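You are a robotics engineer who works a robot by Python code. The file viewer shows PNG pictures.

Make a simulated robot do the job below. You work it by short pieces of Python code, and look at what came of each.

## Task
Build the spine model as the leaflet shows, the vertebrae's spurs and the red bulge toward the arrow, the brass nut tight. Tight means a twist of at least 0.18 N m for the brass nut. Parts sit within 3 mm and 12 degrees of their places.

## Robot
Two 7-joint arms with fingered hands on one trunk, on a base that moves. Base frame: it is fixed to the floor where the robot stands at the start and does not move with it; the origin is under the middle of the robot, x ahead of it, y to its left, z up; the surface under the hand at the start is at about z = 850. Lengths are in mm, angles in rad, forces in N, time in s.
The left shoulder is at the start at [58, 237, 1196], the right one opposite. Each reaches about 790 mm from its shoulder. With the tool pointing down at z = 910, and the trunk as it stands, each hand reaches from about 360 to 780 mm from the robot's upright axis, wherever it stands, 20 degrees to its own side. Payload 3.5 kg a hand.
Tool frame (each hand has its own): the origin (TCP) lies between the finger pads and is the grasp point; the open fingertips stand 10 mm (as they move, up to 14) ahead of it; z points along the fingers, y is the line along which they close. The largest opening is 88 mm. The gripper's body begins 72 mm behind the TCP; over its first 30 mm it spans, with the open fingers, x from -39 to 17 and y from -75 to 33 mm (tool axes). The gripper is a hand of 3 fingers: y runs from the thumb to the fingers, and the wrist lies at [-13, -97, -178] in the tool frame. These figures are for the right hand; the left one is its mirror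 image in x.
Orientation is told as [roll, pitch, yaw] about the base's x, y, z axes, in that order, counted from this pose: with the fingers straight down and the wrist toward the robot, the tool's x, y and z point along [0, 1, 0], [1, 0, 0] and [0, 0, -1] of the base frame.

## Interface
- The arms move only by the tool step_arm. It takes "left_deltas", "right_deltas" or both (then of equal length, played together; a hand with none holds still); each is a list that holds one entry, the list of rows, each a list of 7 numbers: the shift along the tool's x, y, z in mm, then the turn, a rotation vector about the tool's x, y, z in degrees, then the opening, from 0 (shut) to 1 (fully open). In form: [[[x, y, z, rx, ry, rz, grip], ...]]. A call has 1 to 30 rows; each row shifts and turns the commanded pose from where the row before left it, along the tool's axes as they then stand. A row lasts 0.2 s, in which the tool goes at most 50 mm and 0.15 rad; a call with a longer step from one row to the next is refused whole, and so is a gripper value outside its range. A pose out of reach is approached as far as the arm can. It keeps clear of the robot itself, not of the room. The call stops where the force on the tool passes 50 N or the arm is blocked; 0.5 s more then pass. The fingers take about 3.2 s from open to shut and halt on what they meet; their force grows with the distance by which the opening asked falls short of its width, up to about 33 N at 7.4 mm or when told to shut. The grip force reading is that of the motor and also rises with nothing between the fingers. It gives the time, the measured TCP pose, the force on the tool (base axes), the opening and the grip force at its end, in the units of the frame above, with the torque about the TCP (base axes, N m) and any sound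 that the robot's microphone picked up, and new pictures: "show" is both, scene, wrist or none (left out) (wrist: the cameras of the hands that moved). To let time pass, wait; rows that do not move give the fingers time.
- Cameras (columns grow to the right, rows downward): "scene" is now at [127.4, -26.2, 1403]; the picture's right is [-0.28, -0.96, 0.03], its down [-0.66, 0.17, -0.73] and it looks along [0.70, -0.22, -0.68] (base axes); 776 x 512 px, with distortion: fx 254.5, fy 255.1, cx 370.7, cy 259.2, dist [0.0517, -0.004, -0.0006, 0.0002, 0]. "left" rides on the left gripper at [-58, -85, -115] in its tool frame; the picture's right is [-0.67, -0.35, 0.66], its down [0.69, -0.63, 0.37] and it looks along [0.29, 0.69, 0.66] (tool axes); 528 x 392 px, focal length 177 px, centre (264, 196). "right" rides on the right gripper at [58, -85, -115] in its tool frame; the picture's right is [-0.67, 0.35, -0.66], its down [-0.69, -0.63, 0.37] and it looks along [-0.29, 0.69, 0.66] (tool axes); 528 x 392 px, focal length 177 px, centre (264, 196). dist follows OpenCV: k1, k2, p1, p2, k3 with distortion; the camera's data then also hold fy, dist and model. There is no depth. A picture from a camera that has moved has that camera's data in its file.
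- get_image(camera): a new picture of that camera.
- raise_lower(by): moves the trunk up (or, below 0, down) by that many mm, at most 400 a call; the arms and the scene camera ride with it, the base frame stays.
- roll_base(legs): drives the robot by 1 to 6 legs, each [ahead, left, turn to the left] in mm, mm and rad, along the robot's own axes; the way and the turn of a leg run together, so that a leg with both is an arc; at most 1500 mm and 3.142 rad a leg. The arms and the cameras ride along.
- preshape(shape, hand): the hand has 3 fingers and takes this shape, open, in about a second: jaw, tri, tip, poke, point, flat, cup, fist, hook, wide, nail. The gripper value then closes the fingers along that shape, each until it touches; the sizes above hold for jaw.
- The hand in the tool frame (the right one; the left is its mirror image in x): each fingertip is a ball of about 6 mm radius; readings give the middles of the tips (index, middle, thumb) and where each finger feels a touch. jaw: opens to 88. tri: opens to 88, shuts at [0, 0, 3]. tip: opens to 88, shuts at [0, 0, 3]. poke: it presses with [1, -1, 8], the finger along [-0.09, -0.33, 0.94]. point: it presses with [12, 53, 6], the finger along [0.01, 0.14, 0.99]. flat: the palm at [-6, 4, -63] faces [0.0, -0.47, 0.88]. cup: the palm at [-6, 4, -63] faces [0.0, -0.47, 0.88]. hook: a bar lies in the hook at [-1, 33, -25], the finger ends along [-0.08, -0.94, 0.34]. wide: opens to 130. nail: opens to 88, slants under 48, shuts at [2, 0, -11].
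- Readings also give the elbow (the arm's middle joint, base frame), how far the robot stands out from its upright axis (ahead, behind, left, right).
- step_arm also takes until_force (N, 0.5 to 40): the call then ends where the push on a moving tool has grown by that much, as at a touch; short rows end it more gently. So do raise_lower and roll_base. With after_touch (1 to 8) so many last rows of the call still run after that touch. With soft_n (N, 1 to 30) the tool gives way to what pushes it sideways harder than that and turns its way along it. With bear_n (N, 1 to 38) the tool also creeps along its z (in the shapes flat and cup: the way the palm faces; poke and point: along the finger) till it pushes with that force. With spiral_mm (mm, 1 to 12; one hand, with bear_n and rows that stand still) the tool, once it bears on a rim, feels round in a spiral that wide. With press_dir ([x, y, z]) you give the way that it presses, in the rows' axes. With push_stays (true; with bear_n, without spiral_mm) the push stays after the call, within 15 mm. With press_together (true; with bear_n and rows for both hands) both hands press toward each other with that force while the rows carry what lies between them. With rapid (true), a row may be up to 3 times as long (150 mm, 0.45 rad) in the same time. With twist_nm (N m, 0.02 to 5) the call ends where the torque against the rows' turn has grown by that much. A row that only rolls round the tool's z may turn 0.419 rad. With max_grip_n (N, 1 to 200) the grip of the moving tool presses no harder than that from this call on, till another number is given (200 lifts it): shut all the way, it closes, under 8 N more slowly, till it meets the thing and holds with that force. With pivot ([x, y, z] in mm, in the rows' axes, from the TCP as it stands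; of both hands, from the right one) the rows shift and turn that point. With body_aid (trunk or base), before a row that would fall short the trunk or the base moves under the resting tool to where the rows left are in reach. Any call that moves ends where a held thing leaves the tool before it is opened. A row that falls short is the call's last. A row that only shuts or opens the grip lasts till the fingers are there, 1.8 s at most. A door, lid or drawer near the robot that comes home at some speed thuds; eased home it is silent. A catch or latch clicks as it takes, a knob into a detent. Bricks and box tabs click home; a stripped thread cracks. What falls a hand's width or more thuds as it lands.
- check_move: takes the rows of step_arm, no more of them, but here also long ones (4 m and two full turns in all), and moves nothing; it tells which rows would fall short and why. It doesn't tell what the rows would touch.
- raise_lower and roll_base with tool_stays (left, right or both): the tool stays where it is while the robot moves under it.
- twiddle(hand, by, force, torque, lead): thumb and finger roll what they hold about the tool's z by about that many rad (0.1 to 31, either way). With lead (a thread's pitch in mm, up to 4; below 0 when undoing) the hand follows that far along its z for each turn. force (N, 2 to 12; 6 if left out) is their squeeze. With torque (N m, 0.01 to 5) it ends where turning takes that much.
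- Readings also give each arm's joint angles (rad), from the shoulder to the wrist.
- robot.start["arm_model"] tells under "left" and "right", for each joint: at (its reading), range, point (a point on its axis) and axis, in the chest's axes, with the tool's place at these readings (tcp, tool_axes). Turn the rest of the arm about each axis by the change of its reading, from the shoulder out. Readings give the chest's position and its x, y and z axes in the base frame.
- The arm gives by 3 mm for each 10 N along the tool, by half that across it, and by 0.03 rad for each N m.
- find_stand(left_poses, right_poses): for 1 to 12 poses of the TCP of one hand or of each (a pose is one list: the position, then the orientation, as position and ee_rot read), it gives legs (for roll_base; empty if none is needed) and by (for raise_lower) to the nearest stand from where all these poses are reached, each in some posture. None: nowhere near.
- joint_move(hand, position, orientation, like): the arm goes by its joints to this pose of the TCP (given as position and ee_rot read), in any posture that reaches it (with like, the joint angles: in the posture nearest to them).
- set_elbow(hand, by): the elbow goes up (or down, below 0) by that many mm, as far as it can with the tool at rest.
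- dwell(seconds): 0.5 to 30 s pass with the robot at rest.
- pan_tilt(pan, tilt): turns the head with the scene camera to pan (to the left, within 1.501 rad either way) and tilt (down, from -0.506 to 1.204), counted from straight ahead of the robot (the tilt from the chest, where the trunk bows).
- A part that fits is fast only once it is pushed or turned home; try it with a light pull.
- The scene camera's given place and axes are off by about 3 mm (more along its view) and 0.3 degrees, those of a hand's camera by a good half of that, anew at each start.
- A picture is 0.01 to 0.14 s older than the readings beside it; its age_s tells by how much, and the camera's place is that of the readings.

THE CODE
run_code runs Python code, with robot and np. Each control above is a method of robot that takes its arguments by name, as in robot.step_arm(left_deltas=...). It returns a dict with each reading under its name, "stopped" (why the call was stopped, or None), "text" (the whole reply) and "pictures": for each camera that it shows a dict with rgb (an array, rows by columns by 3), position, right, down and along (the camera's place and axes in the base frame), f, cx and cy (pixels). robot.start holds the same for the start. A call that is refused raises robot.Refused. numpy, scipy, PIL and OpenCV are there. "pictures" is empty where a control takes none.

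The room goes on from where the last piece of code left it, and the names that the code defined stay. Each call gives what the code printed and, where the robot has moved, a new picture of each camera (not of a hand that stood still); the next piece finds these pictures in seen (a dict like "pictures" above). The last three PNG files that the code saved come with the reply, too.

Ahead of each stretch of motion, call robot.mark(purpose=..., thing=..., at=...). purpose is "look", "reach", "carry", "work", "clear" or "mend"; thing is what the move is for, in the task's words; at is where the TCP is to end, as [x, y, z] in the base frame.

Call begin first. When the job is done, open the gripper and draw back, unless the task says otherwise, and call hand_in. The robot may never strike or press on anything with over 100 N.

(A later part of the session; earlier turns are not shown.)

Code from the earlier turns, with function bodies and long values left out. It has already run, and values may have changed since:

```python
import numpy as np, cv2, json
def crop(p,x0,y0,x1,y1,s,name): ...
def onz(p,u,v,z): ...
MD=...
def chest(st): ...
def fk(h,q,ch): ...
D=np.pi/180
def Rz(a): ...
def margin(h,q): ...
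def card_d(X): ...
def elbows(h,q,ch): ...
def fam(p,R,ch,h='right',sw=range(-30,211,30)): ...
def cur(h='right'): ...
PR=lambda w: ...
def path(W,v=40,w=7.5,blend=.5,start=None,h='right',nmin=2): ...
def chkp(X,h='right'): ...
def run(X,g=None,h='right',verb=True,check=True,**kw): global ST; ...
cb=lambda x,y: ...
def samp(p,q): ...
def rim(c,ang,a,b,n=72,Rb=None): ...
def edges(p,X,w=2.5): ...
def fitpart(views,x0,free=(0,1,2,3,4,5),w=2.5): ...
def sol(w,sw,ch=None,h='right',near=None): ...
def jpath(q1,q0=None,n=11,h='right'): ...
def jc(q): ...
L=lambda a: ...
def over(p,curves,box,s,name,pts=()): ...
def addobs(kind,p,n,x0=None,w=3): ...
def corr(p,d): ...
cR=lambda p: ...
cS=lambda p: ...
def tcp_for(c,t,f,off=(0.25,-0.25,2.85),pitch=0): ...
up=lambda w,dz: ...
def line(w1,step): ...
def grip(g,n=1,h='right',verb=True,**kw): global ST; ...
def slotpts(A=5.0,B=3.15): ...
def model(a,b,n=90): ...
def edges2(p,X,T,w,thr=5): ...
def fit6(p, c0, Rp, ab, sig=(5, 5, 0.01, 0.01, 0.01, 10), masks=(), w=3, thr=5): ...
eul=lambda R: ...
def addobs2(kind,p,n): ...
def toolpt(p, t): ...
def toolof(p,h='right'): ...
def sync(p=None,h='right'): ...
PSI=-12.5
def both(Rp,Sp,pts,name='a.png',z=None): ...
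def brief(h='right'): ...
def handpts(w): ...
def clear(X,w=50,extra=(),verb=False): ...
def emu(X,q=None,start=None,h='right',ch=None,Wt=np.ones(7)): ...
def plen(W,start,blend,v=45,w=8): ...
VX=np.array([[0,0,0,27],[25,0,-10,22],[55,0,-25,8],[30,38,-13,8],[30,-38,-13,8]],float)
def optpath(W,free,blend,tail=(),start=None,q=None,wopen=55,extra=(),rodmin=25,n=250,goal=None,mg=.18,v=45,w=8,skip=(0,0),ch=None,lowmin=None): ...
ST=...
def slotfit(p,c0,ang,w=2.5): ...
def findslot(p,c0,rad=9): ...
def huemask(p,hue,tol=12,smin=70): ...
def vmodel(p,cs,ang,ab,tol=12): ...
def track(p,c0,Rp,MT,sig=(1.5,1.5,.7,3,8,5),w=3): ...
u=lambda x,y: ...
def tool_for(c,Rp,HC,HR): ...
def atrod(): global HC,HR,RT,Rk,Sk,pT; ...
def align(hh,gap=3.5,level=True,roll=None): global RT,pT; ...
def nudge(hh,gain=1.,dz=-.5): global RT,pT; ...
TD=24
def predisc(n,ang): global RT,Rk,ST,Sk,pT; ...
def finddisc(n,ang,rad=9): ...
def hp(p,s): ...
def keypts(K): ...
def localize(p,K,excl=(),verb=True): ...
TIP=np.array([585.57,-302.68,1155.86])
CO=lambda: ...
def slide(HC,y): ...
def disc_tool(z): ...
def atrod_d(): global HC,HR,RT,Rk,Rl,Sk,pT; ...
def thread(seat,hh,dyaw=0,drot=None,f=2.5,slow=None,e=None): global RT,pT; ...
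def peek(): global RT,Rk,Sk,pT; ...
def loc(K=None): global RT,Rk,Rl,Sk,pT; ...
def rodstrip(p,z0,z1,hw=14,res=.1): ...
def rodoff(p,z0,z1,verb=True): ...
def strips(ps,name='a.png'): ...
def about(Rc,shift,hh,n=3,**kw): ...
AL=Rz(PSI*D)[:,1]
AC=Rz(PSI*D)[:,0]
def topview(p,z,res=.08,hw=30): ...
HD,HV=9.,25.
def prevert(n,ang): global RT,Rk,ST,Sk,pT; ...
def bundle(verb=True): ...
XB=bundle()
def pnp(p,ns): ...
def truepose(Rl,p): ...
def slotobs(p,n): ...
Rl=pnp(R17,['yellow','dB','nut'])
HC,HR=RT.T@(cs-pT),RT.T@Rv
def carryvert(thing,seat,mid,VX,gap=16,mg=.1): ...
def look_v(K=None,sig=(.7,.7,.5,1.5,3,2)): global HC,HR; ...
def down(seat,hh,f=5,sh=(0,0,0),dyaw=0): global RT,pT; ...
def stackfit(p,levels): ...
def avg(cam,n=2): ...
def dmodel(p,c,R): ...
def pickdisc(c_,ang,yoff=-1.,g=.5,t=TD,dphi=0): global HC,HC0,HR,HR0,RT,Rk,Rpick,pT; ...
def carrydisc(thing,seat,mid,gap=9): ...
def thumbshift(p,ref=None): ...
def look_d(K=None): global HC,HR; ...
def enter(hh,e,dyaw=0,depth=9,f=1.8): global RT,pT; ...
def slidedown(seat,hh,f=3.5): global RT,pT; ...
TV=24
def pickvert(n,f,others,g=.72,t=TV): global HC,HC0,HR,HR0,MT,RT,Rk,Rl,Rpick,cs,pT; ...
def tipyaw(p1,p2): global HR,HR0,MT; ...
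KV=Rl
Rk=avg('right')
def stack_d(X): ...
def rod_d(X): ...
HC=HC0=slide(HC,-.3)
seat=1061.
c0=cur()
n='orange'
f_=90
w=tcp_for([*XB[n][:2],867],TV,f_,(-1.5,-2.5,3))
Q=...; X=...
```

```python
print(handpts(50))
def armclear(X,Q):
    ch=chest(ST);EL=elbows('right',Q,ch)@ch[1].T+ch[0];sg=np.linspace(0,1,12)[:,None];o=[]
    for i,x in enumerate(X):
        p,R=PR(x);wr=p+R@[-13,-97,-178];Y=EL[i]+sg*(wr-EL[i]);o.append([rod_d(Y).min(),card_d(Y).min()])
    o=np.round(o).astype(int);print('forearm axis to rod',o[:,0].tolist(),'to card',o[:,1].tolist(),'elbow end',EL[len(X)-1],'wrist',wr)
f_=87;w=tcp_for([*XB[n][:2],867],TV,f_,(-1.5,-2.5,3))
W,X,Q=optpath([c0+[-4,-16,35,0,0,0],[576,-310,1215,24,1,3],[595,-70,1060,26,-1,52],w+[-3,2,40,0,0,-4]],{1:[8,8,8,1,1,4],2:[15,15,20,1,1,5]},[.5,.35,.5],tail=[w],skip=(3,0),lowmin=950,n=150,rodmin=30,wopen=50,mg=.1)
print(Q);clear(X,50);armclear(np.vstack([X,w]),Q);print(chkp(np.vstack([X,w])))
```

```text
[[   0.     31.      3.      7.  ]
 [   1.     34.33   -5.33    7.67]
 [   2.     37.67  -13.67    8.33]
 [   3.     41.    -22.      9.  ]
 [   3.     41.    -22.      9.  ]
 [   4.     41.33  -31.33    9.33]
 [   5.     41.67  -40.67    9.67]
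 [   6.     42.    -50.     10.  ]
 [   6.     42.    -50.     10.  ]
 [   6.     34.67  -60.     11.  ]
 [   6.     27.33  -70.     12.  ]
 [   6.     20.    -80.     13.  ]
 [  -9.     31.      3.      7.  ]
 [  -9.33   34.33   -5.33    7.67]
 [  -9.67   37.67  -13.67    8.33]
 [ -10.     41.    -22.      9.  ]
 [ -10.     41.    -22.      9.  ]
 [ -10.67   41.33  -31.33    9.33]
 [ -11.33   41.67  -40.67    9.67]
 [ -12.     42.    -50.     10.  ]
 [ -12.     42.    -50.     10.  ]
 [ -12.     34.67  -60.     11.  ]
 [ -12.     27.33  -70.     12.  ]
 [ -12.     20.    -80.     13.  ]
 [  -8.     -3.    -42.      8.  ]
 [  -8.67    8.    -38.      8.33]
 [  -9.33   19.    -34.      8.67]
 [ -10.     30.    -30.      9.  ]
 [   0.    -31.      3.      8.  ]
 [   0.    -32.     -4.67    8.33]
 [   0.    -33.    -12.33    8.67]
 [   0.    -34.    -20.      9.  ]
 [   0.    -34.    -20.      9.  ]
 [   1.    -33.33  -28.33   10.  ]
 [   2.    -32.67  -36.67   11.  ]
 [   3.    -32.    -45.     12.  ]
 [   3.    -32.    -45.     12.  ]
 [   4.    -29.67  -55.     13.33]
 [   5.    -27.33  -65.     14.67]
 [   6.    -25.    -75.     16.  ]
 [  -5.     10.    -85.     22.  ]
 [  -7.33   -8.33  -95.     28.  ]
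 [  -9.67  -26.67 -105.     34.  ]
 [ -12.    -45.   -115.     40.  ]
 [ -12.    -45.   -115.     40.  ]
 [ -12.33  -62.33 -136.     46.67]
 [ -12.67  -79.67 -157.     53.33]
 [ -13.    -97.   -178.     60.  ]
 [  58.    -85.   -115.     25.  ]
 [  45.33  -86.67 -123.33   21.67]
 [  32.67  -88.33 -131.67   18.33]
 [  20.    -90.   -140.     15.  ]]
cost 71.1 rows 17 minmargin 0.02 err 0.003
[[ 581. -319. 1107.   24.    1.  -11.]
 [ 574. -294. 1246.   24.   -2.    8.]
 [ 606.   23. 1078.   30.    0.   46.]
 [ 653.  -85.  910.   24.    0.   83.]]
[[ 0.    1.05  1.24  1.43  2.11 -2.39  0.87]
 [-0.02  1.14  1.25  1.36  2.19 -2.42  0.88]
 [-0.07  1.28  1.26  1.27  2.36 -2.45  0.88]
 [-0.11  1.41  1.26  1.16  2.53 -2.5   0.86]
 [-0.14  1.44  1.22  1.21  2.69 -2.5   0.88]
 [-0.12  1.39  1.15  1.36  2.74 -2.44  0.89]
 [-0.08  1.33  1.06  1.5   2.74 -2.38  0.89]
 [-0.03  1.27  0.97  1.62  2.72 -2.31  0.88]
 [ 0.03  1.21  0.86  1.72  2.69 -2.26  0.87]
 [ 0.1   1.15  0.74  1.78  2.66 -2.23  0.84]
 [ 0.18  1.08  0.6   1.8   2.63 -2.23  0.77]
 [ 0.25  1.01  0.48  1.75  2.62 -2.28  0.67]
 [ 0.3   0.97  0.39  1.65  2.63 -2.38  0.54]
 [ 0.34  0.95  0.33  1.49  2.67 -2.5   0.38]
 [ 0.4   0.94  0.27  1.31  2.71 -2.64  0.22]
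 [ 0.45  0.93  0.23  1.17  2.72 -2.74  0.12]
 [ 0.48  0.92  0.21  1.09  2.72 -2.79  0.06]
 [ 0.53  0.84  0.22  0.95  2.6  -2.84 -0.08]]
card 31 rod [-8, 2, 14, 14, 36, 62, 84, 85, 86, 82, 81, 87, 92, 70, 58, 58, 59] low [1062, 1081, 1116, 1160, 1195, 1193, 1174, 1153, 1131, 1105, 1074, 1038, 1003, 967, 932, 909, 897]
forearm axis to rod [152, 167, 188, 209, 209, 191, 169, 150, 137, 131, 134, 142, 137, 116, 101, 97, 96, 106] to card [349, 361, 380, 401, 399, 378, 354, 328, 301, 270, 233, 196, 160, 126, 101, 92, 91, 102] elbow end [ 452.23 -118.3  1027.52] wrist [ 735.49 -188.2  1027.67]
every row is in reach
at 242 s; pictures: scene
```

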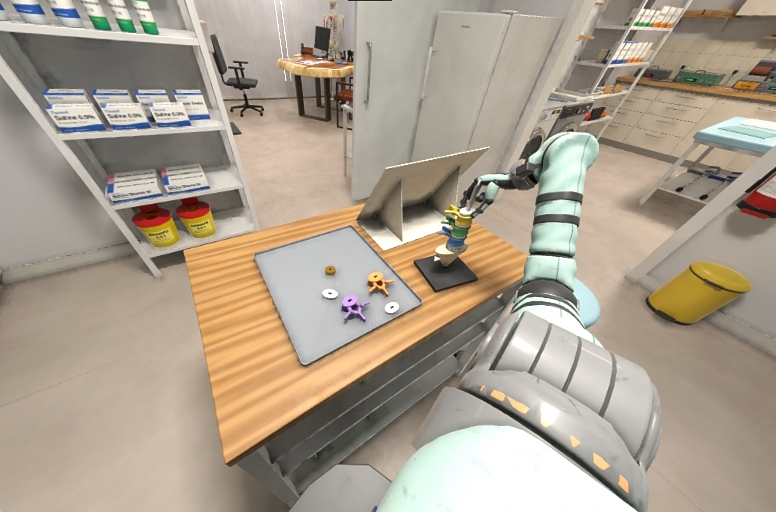

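```python
ch=chest(ST)
for q in(Q[0],Q[-4],Q[-2],Q[-1],sol(w,60,near=[.55,1.04,-.2,.9,2.6,-2.33,-.5])):
    pp,RR,pts,axs=fk('right',q,ch);print(q);print(np.c_[pts,axs][3:])
q=np.array(ST['right_joint angles']);pp,RR,pts,axs=fk('right',q,ch)
Sk=avg('scene');over(cS(Sk),[pts[i]+np.linspace(-80,80,17)[:,None]*axs[i] for i in(3,4,5,6)],(430,110,640,320),5,'a.png',list(pts[3:])+[pp+RR@[-13,-97,-178]]);
```

```text
[ 0.    1.05  1.24  1.43  2.11 -2.39  0.87]
[[ 321.39 -215.18 1062.61   -0.85   -0.38    0.36]
 [ 371.7  -281.39 1110.52    0.52   -0.47    0.71]
 [ 472.48 -373.36 1248.97    0.71   -0.66   -0.25]
 [ 507.42 -362.03 1208.06    0.63    0.21   -0.74]]
[ 0.4   0.94  0.27  1.31  2.71 -2.64  0.22]
[[ 422.02 -151.07 1034.17   -0.24   -0.7     0.68]
 [ 514.83 -173.54 1043.74    0.95   -0.02    0.31]
 [ 699.32 -177.31 1104.81    0.74    0.27   -0.62]
 [ 689.75 -140.54 1065.08   -0.18    0.67   -0.72]]
[ 0.48  0.92  0.21  1.09  2.72 -2.79  0.06]
[[ 440.34 -138.53 1037.57   -0.21   -0.72    0.66]
 [ 531.4  -168.64 1034.22    0.98   -0.11    0.19]
 [ 720.96 -190.39 1071.35    0.68    0.26   -0.69]
 [ 707.35 -155.37 1031.21   -0.25    0.64   -0.73]]
[ 0.53  0.84  0.22  0.95  2.6  -2.84 -0.08]
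[[ 452.23 -118.3  1027.52   -0.2    -0.78    0.6 ]
 [ 540.86 -152.19 1013.15    0.98   -0.18    0.09]
 [ 731.21 -187.13 1031.36    0.62    0.22   -0.75]
 [ 715.18 -153.16  991.21   -0.29    0.62   -0.73]]
[ 0.55  1.04 -0.22  0.9   2.59 -2.33 -0.51]
[[ 453.28 -146.7  1065.92    0.05   -0.49    0.87]
 [ 541.7  -176.97 1044.11    0.99   -0.06   -0.08]
 [ 735.07 -188.09 1027.68    0.42   -0.06   -0.9 ]
 [ 719.02 -154.15  987.52   -0.29    0.62   -0.73]]
at 242 s; pictures: a.png
```

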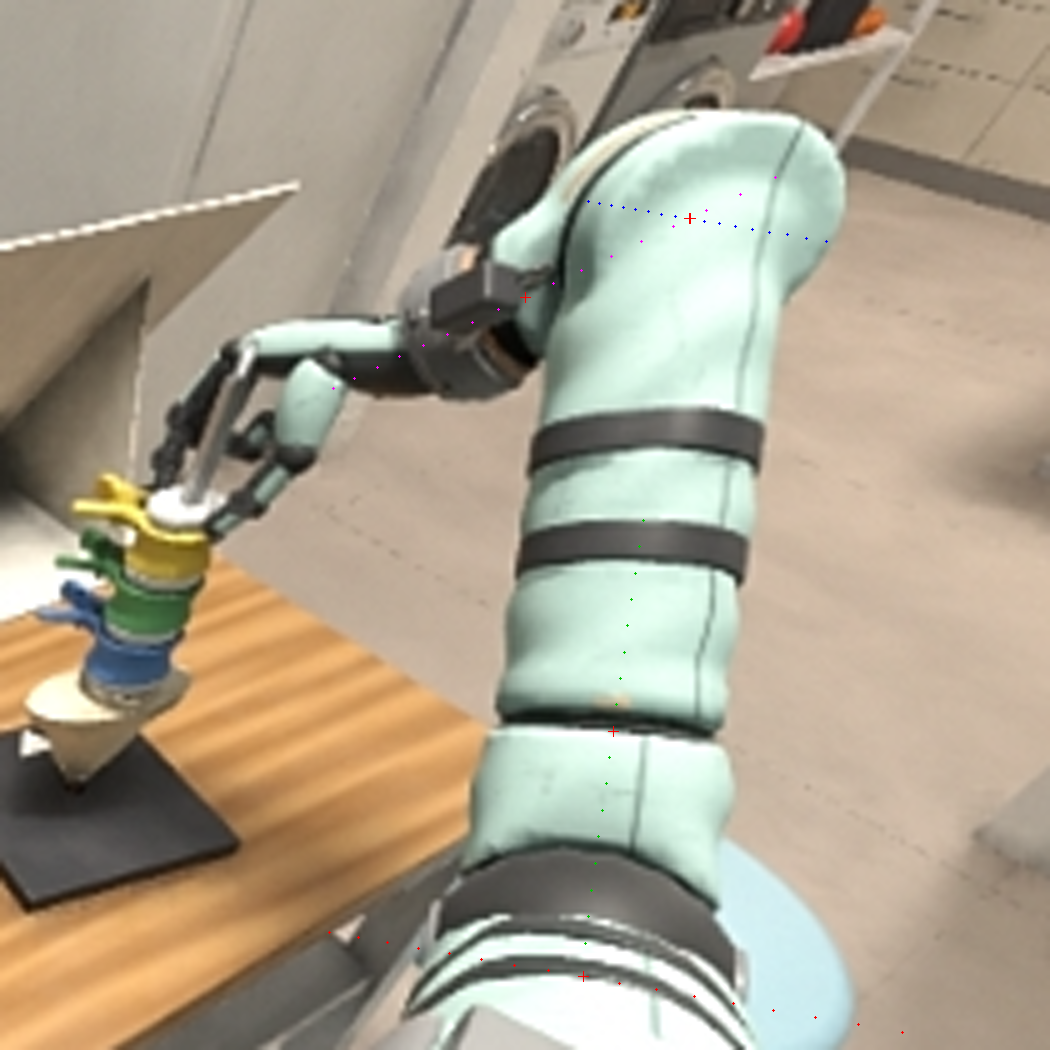

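```python
W=np.array([c0+[-4,-16,35,0,0,0],[574,-308,1240,24,0,3],[604,-10,1080,27,0,48],w+[-3,2,40,0,0,-4]]);bl=[.5,.35,.5]
X=path(W,v=45,w=8,blend=bl);Q,E=emu(np.vstack([X,w]));print(margin('right',Q).min(),E.max());clear(X,46);armclear(np.vstack([X,w]),Q);c=chkp(np.vstack([X,w]));print(c)
if c.startswith('every'):
    robot.mark(purpose='clear',thing='plain disc',at=L(W[0][:3]))
    grip(.52,verb=False);brief();print(ST['right_fingertips'])
    robot.mark(purpose='reach',thing='orange vertebra',at=L(w[:3]))
    X=path(W,v=45,w=8,blend=bl)
    run(X,g=np.interp(np.arange(len(X)),[1,10],[.52,1]),verb=False);brief()
    if not ST['stopped']:prevert(n,178.5)
```

```text
0.020000000000000018 0.0031174390385315855
card 31 rod [-9, 0, 15, 14, 30, 47, 70, 75, 76, 71, 68, 70, 78, 63, 53, 54, 58] low [1062, 1080, 1113, 1156, 1190, 1188, 1169, 1149, 1127, 1103, 1073, 1041, 1007, 971, 934, 909, 897]
forearm axis to rod [151, 167, 188, 209, 210, 192, 171, 150, 133, 122, 120, 126, 130, 110, 97, 95, 97, 106] to card [349, 361, 380, 401, 401, 380, 356, 331, 304, 272, 236, 199, 163, 128, 102, 92, 91, 102] elbow end [ 452.23 -118.29 1027.52] wrist [ 735.49 -188.2  1027.67]
every row is in reach
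None | t 243.3 [ 585.7  -301.9  1071.8    24.01    1.38  -11.12] F [-0.2, 0.3, 0.0] [0.2, -0.4, 0.57] T [-0.01, -0.01, 0.01] w 44.5 gf 0.0 touch None q [0.014, 1.005, 1.239, 1.471, 2.075, -2.384, 0.857] {}
[[0.2, 27.6, 3.1], [-7.0, -3.2, -40.5], [-0.3, -28.8, 1.5]]
None | t 247.1 [651.9  -87.1  910.2   23.72   0.06  83.19] F [0.2, 0.5, 0.5] None T [-0.01, -0.01, 0.0] w 84.4 gf 0.1 touch None q [0.454, 1.031, 0.037, 1.098, 2.653, -2.494, -0.194] {}
at 248 s; pictures: scene, right, a.png, b.png
```

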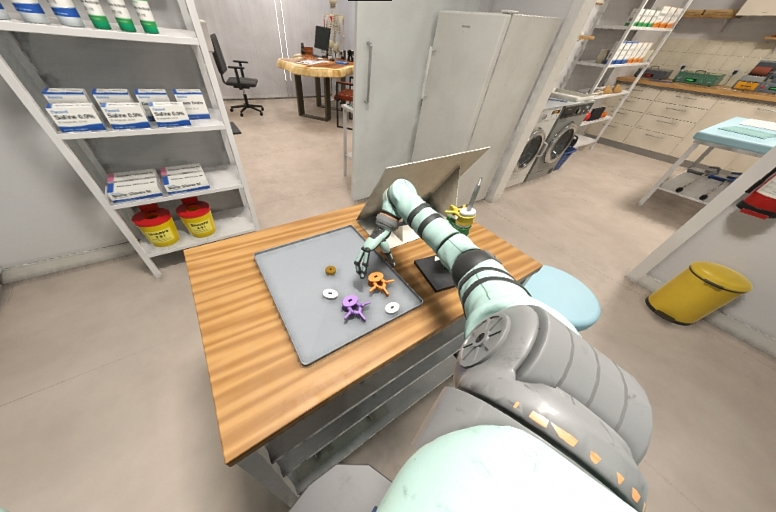

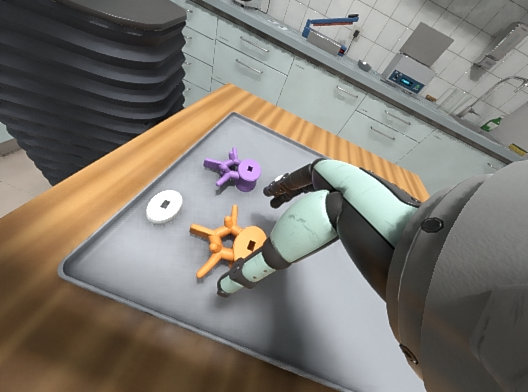

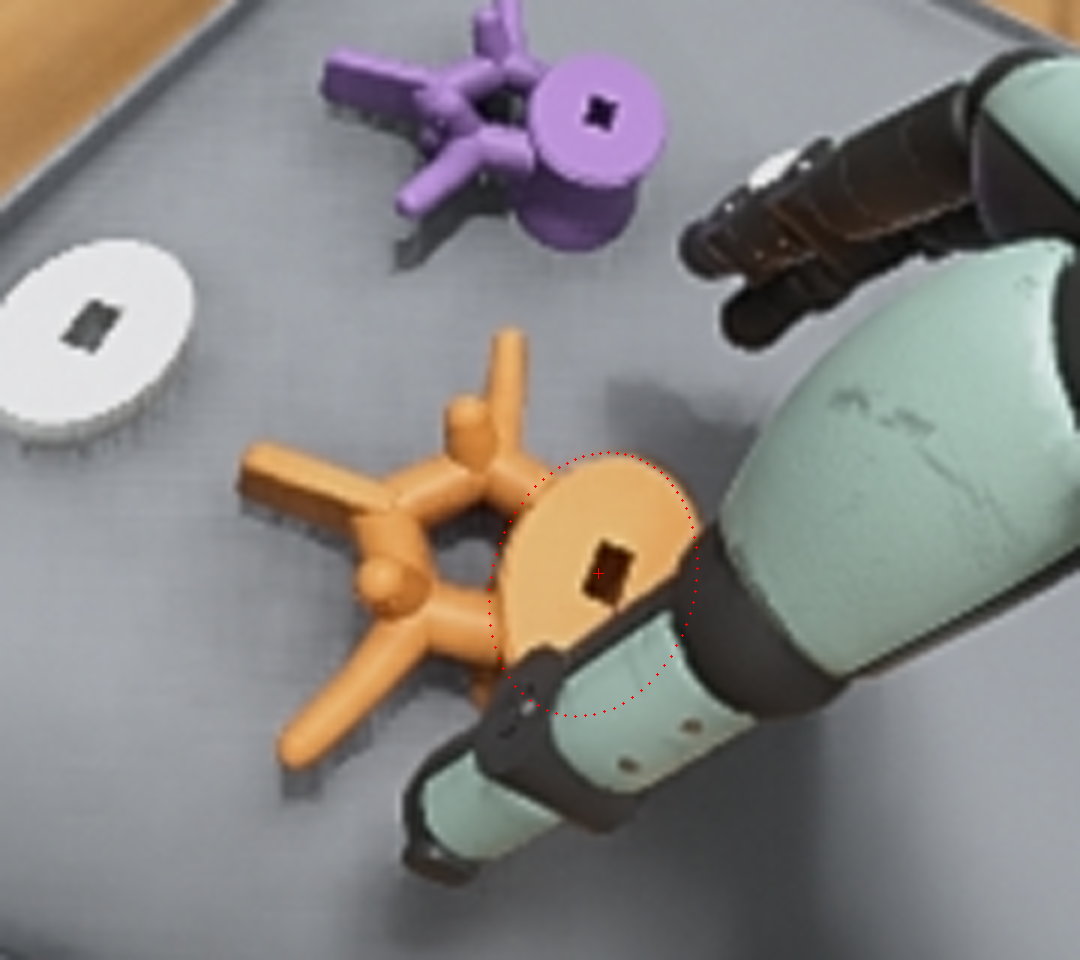

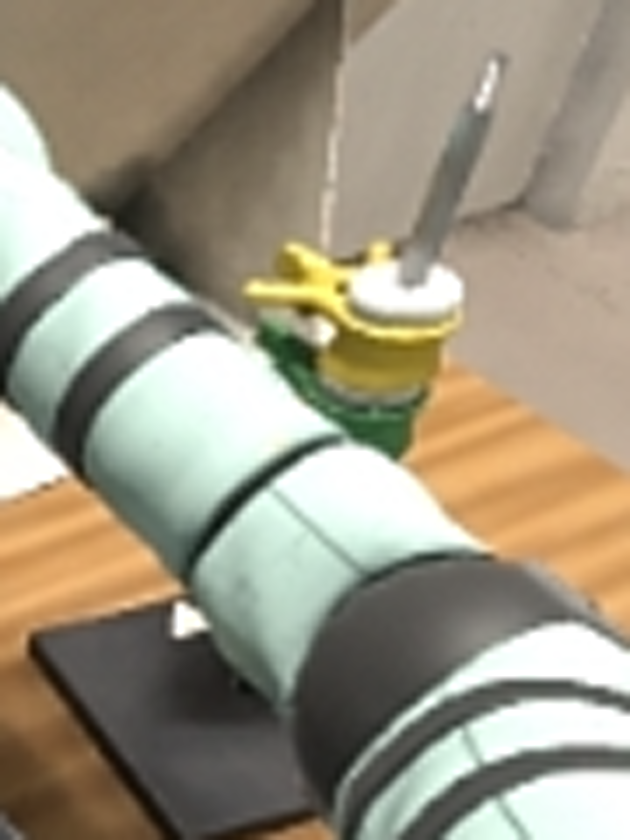

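```python
Rhov=Rk
pickvert(n,89,['purple','dA'],g=.7)
```

```text
[658.03 -88.77 879.31] 178.92423190754292
None | t 249.7 [657.   -86.4  869.5   24.06   0.    88.87] F [-0.3, 0.1, -0.4] None T [0.0, 0.0, 0.02] w 61.1 gf 0.0 touch None q [0.534, 0.97, -0.049, 0.929, 2.571, -2.517, -0.375] {}
None | t 251.4 [657.   -86.5  869.4   24.06   0.    88.87] F [0.2, -0.6, -0.2] [0.04, 0.08, 0.01] T [0.03, 0.0, -0.04] w 38.2 gf 9.9 touch [[3.7, 21.6, 2.0], [-7.7, 21.1, 3.8], [-0.7, -22.7, 1.7]] q [0.534, 0.97, -0.049, 0.929, 2.571, -2.515, -0.375] {}
[[4.5, 23.4, 3.3], [-9.0, 25.3, 3.0], [0.2, -26.8, 3.0]]
pnp [-0.73 -1.14 -0.28 -0.   -0.06  0.11] [ 0.   0.3 -0.1 -0.3]
[657.24 -87.55 879.31] 180.94700753555415
HC [ 2.25 -0.86 -9.41] 171
at 251 s; pictures: scene, right, a.png
```

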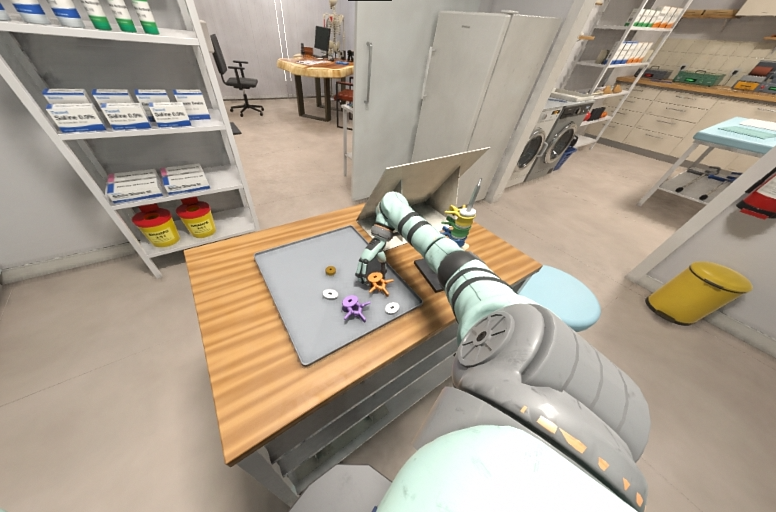

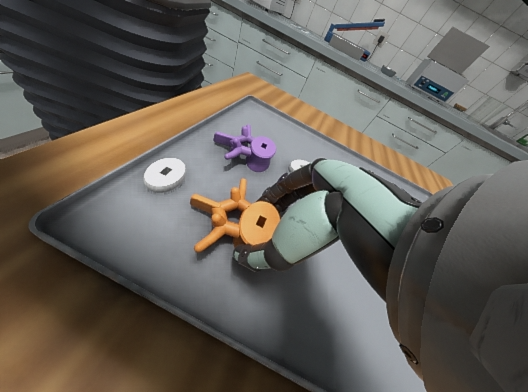

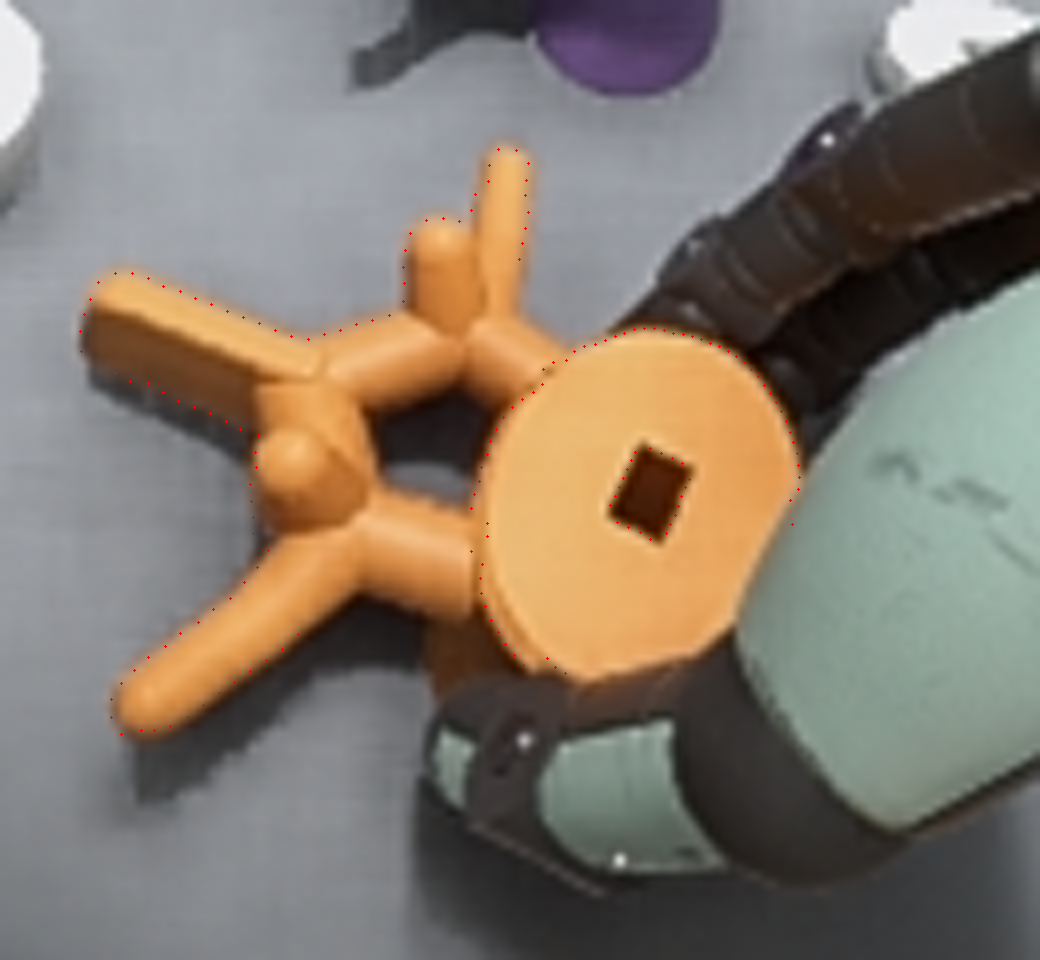

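```python
tipyaw((510,167),(148,706))
seat=1070.5;c0=cur();wr=tool_for(TIP+[0,0,HV+13],Rz(PSI*D),HC,HR);print(wr)
tail=[up(wr,-z) for z in(30,(wr[2]-seat)/2,wr[2]-seat-15)]
W2,X2,Q2=optpath([c0+[-4,6,70,0,0,-4],[570,-60,1150,23,0,-15],wr+[8,8,42,0,0,0],wr],{1:[30,40,30,2,2,10]},.5,tail=tail,extra=VX,rodmin=20,skip=(0,4),n=120,lowmin=945,v=38,w=7.7,mg=.1)
print(Q2);clear(X2,45,VX);armclear(X2,Q2);print(chkp(np.vstack([X2,tail])))
```

```text
180.8890728094471 -179.55566323981708 -179.05299246444585 -0.11016145196989485
[ 587.1  -303.95 1184.35   24.18    0.11 -104.5 ]
cost 67.7 rows 29 minmargin 0.09 err 0.004
[[ 653.  -81.  939.   24.    0.   85.]
 [ 560.   82. 1093.   20.   -2.   27.]
 [ 595. -296. 1226.   24.    0. -105.]
 [ 587. -304. 1184.   24.    0. -105.]]
[[ 0.53  1.   -0.06  0.97  2.62 -2.51 -0.33]
 [ 0.51  1.05 -0.07  1.05  2.69 -2.49 -0.26]
 [ 0.41  1.11  0.01  1.25  2.69 -2.35 -0.15]
 [ 0.29  1.13  0.12  1.45  2.63 -2.19 -0.03]
 [ 0.19  1.14  0.23  1.64  2.56 -2.03  0.1 ]
 [ 0.11  1.15  0.32  1.81  2.47 -1.9   0.24]
 [ 0.04  1.15  0.4   1.96  2.37 -1.78  0.39]
 [-0.02  1.17  0.48  2.08  2.29 -1.7   0.54]
 [-0.08  1.18  0.56  2.17  2.22 -1.65  0.69]
 [-0.14  1.2   0.65  2.24  2.15 -1.62  0.84]
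 [-0.2   1.22  0.73  2.29  2.1  -1.61  0.99]
 [-0.26  1.23  0.82  2.33  2.06 -1.62  1.14]
 [-0.32  1.25  0.91  2.36  2.03 -1.64  1.28]
 [-0.37  1.26  0.99  2.38  2.   -1.68  1.42]
 [-0.43  1.27  1.06  2.38  1.99 -1.72  1.56]
 [-0.48  1.29  1.13  2.38  1.97 -1.78  1.68]
 [-0.53  1.3   1.2   2.37  1.96 -1.83  1.81]
 [-0.58  1.32  1.25  2.35  1.95 -1.89  1.92]
 [-0.63  1.34  1.3   2.32  1.94 -1.94  2.04]
 [-0.69  1.36  1.34  2.28  1.94 -2.    2.15]
 [-0.74  1.38  1.38  2.24  1.93 -2.06  2.26]
 [-0.79  1.41  1.41  2.19  1.93 -2.12  2.37]
 [-0.84  1.44  1.44  2.13  1.93 -2.18  2.48]
 [-0.9   1.47  1.47  2.06  1.94 -2.23  2.59]
 [-0.95  1.51  1.49  1.99  1.95 -2.29  2.7 ]
 [-1.    1.54  1.51  1.91  1.96 -2.35  2.8 ]
 [-1.05  1.58  1.52  1.82  1.97 -2.39  2.9 ]
 [-1.05  1.56  1.47  1.82  1.93 -2.36  2.92]
 [-1.04  1.54  1.44  1.84  1.89 -2.32  2.9 ]
 [-1.03  1.51  1.34  1.88  1.81 -2.22  2.9 ]
 [-1.03  1.49  1.26  1.92  1.73 -2.14  2.9 ]
 [-1.02  1.48  1.12  1.95  1.62 -2.01  2.91]]
card 27 rod [73, 71, 64, 63, 70, 88, 114, 130, 144, 157, 169, 180, 191, 199, 201, 193, 176, 154, 133, 113, 96, 78, 62, 48, 34, 27, 19, 4, -9] low [846, 863, 890, 921, 947, 969, 990, 1008, 1024, 1039, 1052, 1064, 1075, 1085, 1095, 1104, 1113, 1122, 1130, 1137, 1145, 1152, 1159, 1166, 1172, 1178, 1182, 1169, 1157]
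forearm axis to rod [102, 97, 97, 109, 130, 154, 171, 186, 200, 212, 223, 234, 243, 252, 259, 265, 269, 272, 273, 273, 272, 270, 267, 262, 257, 250, 241, 228, 218] to card [95, 87, 93, 121, 156, 195, 233, 265, 293, 317, 338, 356, 372, 385, 395, 404, 410, 413, 414, 414, 412, 408, 403, 397, 389, 381, 370, 358, 352] elbow end [ 260.3  -244.85 1253.53] wrist [ 529.26 -189.09 1341.59]
every row is in reach
at 251 s; pictures: scene
```

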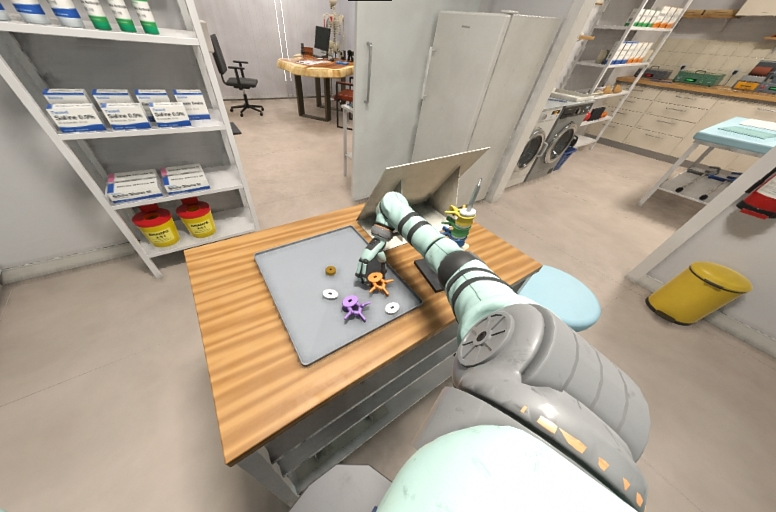

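```python
W2=np.array([c0+[-4,6,70,0,0,-4],[565,-35,1115,21,-1,15],wr+[6,8,42,0,0,2],wr])
X2=path(W2,v=38,w=7.7,blend=.5);Q2,E=emu(np.vstack([X2,tail]));print(margin('right',Q2).min(),E.max());clear(X2,45,VX);armclear(X2,Q2);c=chkp(np.vstack([X2,tail]));print(c)
if c.startswith('every'):
    robot.mark(purpose='carry',thing='orange vertebra',at=[585,-304,seat+16])
    run(X2,verb=False);brief()
    if not ST['stopped']:look_v(KV);rodoff(Rl,1075,1100)
```

```text
0.020000000000000018 0.0034723952579750195
card 27 rod [73, 71, 56, 48, 47, 52, 57, 59, 69, 82, 97, 113, 127, 136, 140, 136, 122, 106, 92, 79, 66, 54, 44, 34, 29, 24, 19, 4, -9] low [846, 863, 890, 921, 945, 967, 987, 1006, 1023, 1039, 1053, 1066, 1078, 1090, 1100, 1110, 1119, 1127, 1135, 1143, 1150, 1157, 1163, 1169, 1175, 1180, 1183, 1169, 1157]
forearm axis to rod [102, 97, 89, 92, 101, 109, 114, 126, 140, 155, 172, 187, 202, 216, 227, 238, 246, 252, 257, 259, 261, 261, 260, 258, 255, 251, 243, 229, 219] to card [95, 87, 91, 114, 142, 173, 205, 236, 264, 290, 313, 334, 352, 368, 381, 392, 400, 406, 409, 410, 409, 407, 403, 398, 391, 383, 373, 359, 352] elbow end [ 257.18 -243.31 1262.18] wrist [ 529.26 -189.09 1341.59]
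every row is in reach
None | t 257.8 [ 585.6  -304.1  1184.7    24.35    0.4  -104.51] F [0.5, -0.6, 0.2] None T [0.0, 0.01, 0.01] w 37.9 gf 9.6 touch [[3.7, 21.4, 3.9], [-8.7, 21.7, 3.5], [-1.8, -23.1, 2.4]] q [-0.925, 1.527, 1.365, 1.847, 1.902, -2.384, 2.927] {}
loc [-0.1  -1.31 -2.27  0.31 -0.03 -0.05] sd [0.24 0.15 0.09] shift at TCP [ 1.13 -0.12  2.8 ] n 43017
top [-0.97 -0.25 40.44] bottom [-0.46 -0.62 15.45] across/along [-0.32 -0.7  15.45] [ -0.59  -1.32 -11.47] (array([-0.6,  0.1, -0.7, -0.7, -0.9,  0.8]), 0.18, 169) [[4.5, 23.4, 3.3], [-9.0, 25.3, 3.0], [-0.5, -27.3, 1.6]]
untracked [ 0.07 -0.49 16.14] [  0.14  -0.38 -12.25]
  rod z 1075-1100: left 3.7 right -3.7 centre 0.00 width 7.4 (expected 6.5) along [ 0.95 -0.31]
at 258 s; pictures: scene, right, a.png
```

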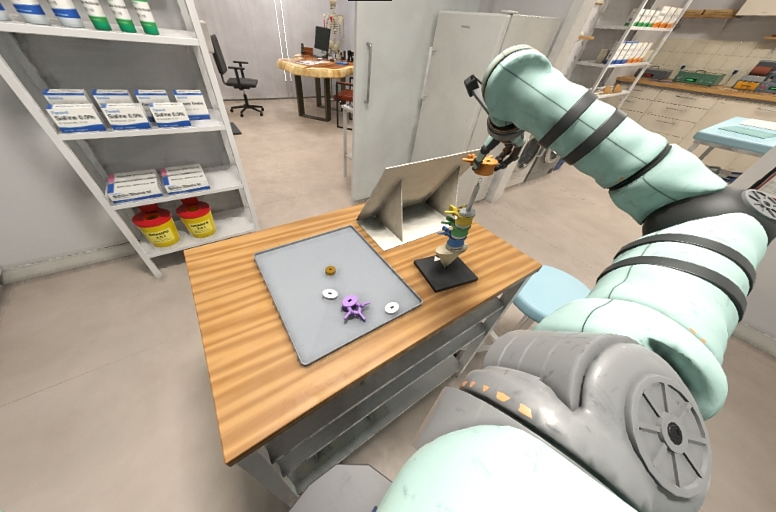

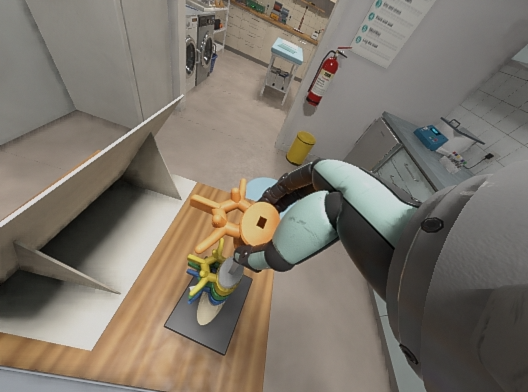

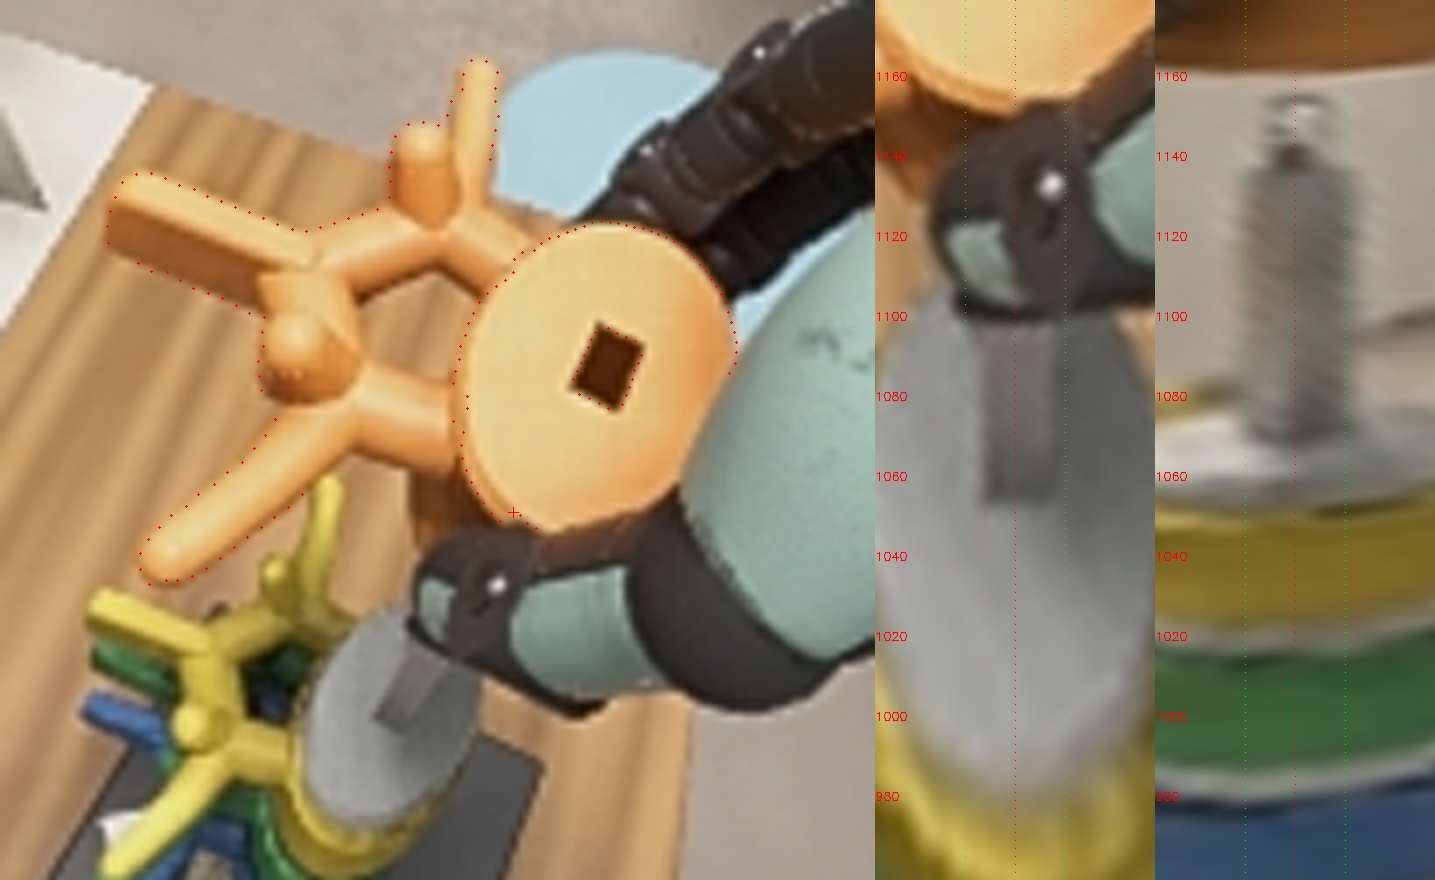

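```python
if enter(HV,-.25*AC-.6*AL,dyaw=-.4,f=2.5):slidedown(seat,HV,f=5);peek()
else:look_v(KV)
```

```text
None | t 260.5 [ 587.1  -303.6  1160.1    24.29    0.34 -104.91] F [0.9, 0.5, -0.9] None T [-0.01, -0.02, 0.0] w 37.9 gf 10.0 touch [[4.1, 20.9, 3.3], [-9.0, 20.9, 3.3], [-0.6, -23.1, 1.7]] q [-0.92, 1.504, 1.288, 1.881, 1.836, -2.309, 2.93] {}
stopped in row 23 (right hand): the force on the tool changed by as much as was asked; the commanded pose now lies on the row's line, as far along as the tool got | t 265.7 [ 587.5  -303.7  1087.6    24.29    0.29 -104.85] F [0.4, 1.2, 1.9] None T [-0.03, -0.02, 0.01] w 37.9 gf 10.3 touch [[4.4, 19.8, 3.2], [-8.7, 20.2, 2.8], [-1.0, -22.7, 1.5]] q [-0.82, 1.424, 1.025, 1.958, 1.628, -2.145, 2.923] {}
rows 24 bottom [   0.02    0.19 1071.42] seat 1070.5
at 266 s; pictures: scene, right, a.png
```

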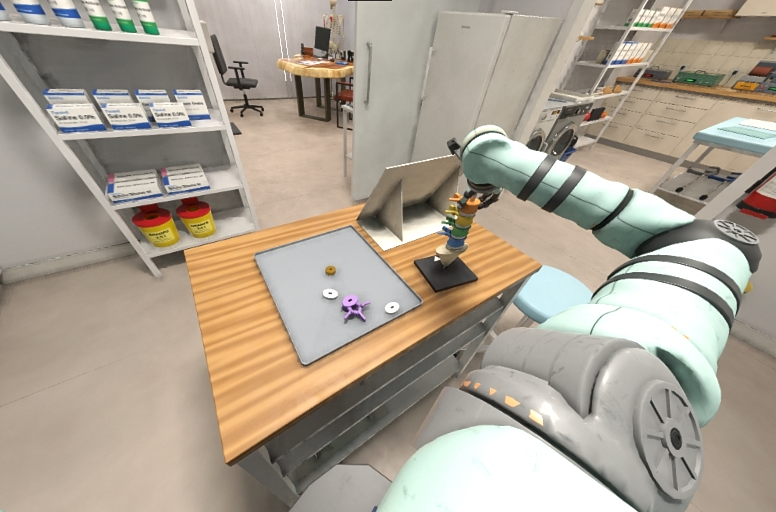

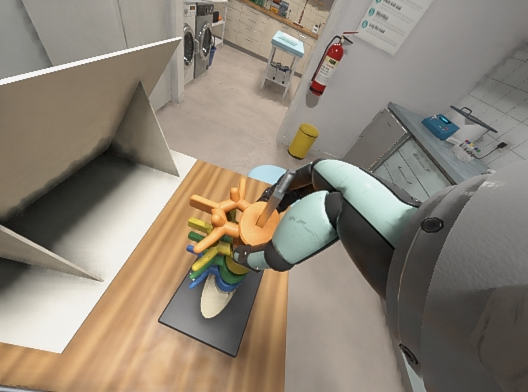

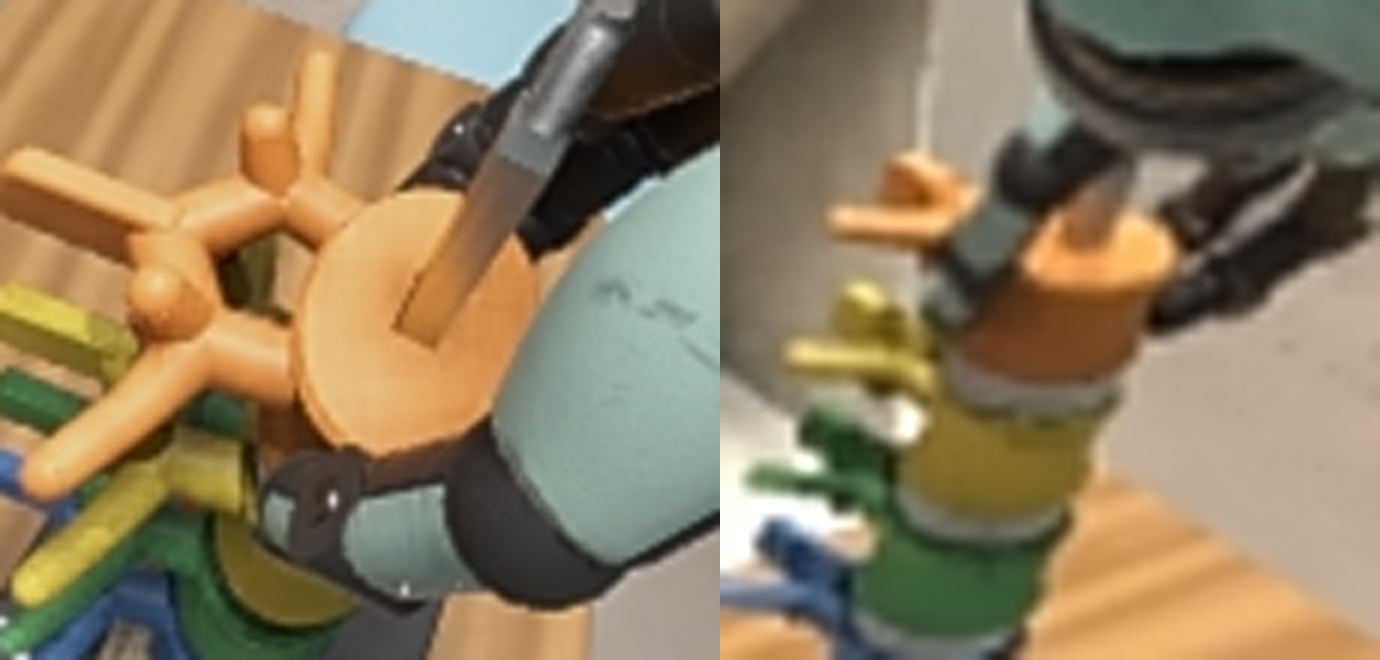

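```python
c0=cur();n='dA';ang=4.4;STOP=1096.
wd=tcp_for([*XB[n][:2],860.5],TD,ang,(.3,-1,3.5),1.2);print(wd)
print('tray near rim',onz(cR(Rhov),100,225,860),onz(cR(Rhov),160,172,860))
W,X,Q=optpath([c0+[-78,28,25,-3,2,12],[530,-110,1040,22,0,-35],up(wd,27)],{0:[5,5,5,1,1,3],1:[15,15,15,1,1,6]},.5,tail=[wd],skip=(3,0),lowmin=940,n=150,rodmin=28,wopen=67,mg=.1)
print(Q);clear(X,67);armclear(X,Q);print(chkp(np.vstack([X,wd])))
```

```text
[558.66 -75.78 863.55  24.     1.2    4.4 ]
tray near rim [ 526.64 -116.05  860.  ] [528.09 -35.53 860.  ]
cost 15.9 rows 16 minmargin 0.11 err 0.003
[[ 512. -259. 1110.   24.    3.  -88.]
 [ 556. -134.  989.   24.   -1.  -33.]
 [ 559.  -76.  891.   24.    1.    4.]]
[[-0.83  1.37  1.07  2.02  1.64 -2.16  2.88]
 [-0.84  1.26  1.17  2.13  1.67 -2.19  2.79]
 [-0.82  1.15  1.23  2.24  1.69 -2.17  2.64]
 [-0.77  1.07  1.22  2.31  1.66 -2.12  2.48]
 [-0.71  0.99  1.18  2.35  1.62 -2.06  2.31]
 [-0.65  0.93  1.13  2.38  1.58 -2.    2.14]
 [-0.59  0.86  1.07  2.4   1.53 -1.93  1.96]
 [-0.54  0.79  1.01  2.4   1.5  -1.86  1.78]
 [-0.5   0.73  0.96  2.39  1.48 -1.79  1.6 ]
 [-0.46  0.68  0.91  2.37  1.47 -1.73  1.41]
 [-0.44  0.64  0.87  2.34  1.49 -1.68  1.23]
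 [-0.41  0.6   0.82  2.3   1.52 -1.64  1.05]
 [-0.39  0.58  0.77  2.24  1.57 -1.61  0.87]
 [-0.37  0.57  0.72  2.18  1.62 -1.6   0.71]
 [-0.35  0.57  0.69  2.14  1.65 -1.61  0.61]
 [-0.34  0.56  0.67  2.12  1.67 -1.61  0.56]
 [-0.33  0.5   0.64  2.07  1.62 -1.59  0.48]]
card 192 rod [9, 10, 18, 26, 29, 28, 34, 44, 53, 67, 76, 85, 94, 102, 99, 96] low [1074, 1079, 1084, 1075, 1062, 1046, 1030, 1013, 995, 977, 959, 939, 918, 897, 883, 876]
forearm axis to rod [164, 189, 215, 226, 230, 231, 229, 226, 221, 211, 200, 189, 179, 169, 163, 160] to card [318, 352, 384, 397, 401, 402, 398, 393, 387, 381, 373, 365, 356, 347, 341, 338] elbow end [ 198.03 -139.97  961.26] wrist [ 471.72 -167.   1049.87]
every row is in reach
at 266 s; pictures: scene
```

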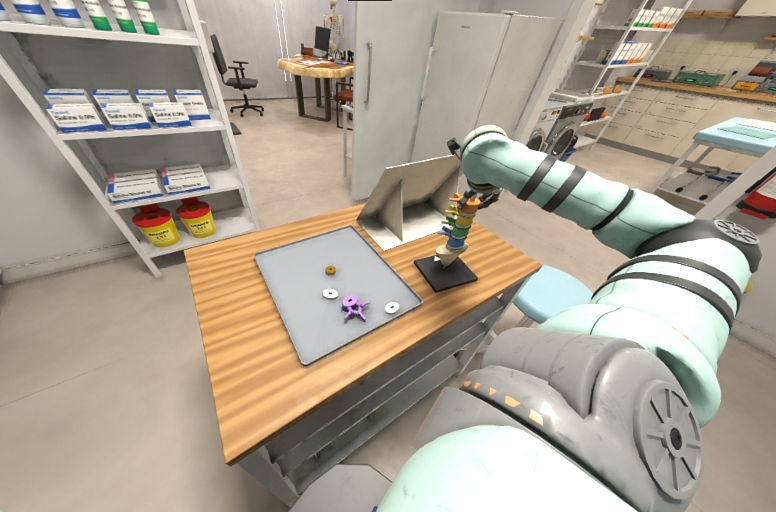

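```python
crop(Rhov,100,150,220,250,8,'a.png');crop(Rpick,100,115,220,215,8,'b.png')
print(cR(Rhov)['position'],cR(Rpick)['position'])
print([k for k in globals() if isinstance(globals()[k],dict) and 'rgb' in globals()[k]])
```

```text
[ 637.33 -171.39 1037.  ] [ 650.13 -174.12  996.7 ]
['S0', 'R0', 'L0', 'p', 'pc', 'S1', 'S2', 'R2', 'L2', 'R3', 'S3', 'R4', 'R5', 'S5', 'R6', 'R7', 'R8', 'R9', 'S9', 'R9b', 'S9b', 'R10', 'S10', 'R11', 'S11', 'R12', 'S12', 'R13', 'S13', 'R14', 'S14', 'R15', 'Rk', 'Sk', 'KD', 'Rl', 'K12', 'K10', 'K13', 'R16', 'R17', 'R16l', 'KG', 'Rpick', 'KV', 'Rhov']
at 266 s; pictures: a.png, b.png
```

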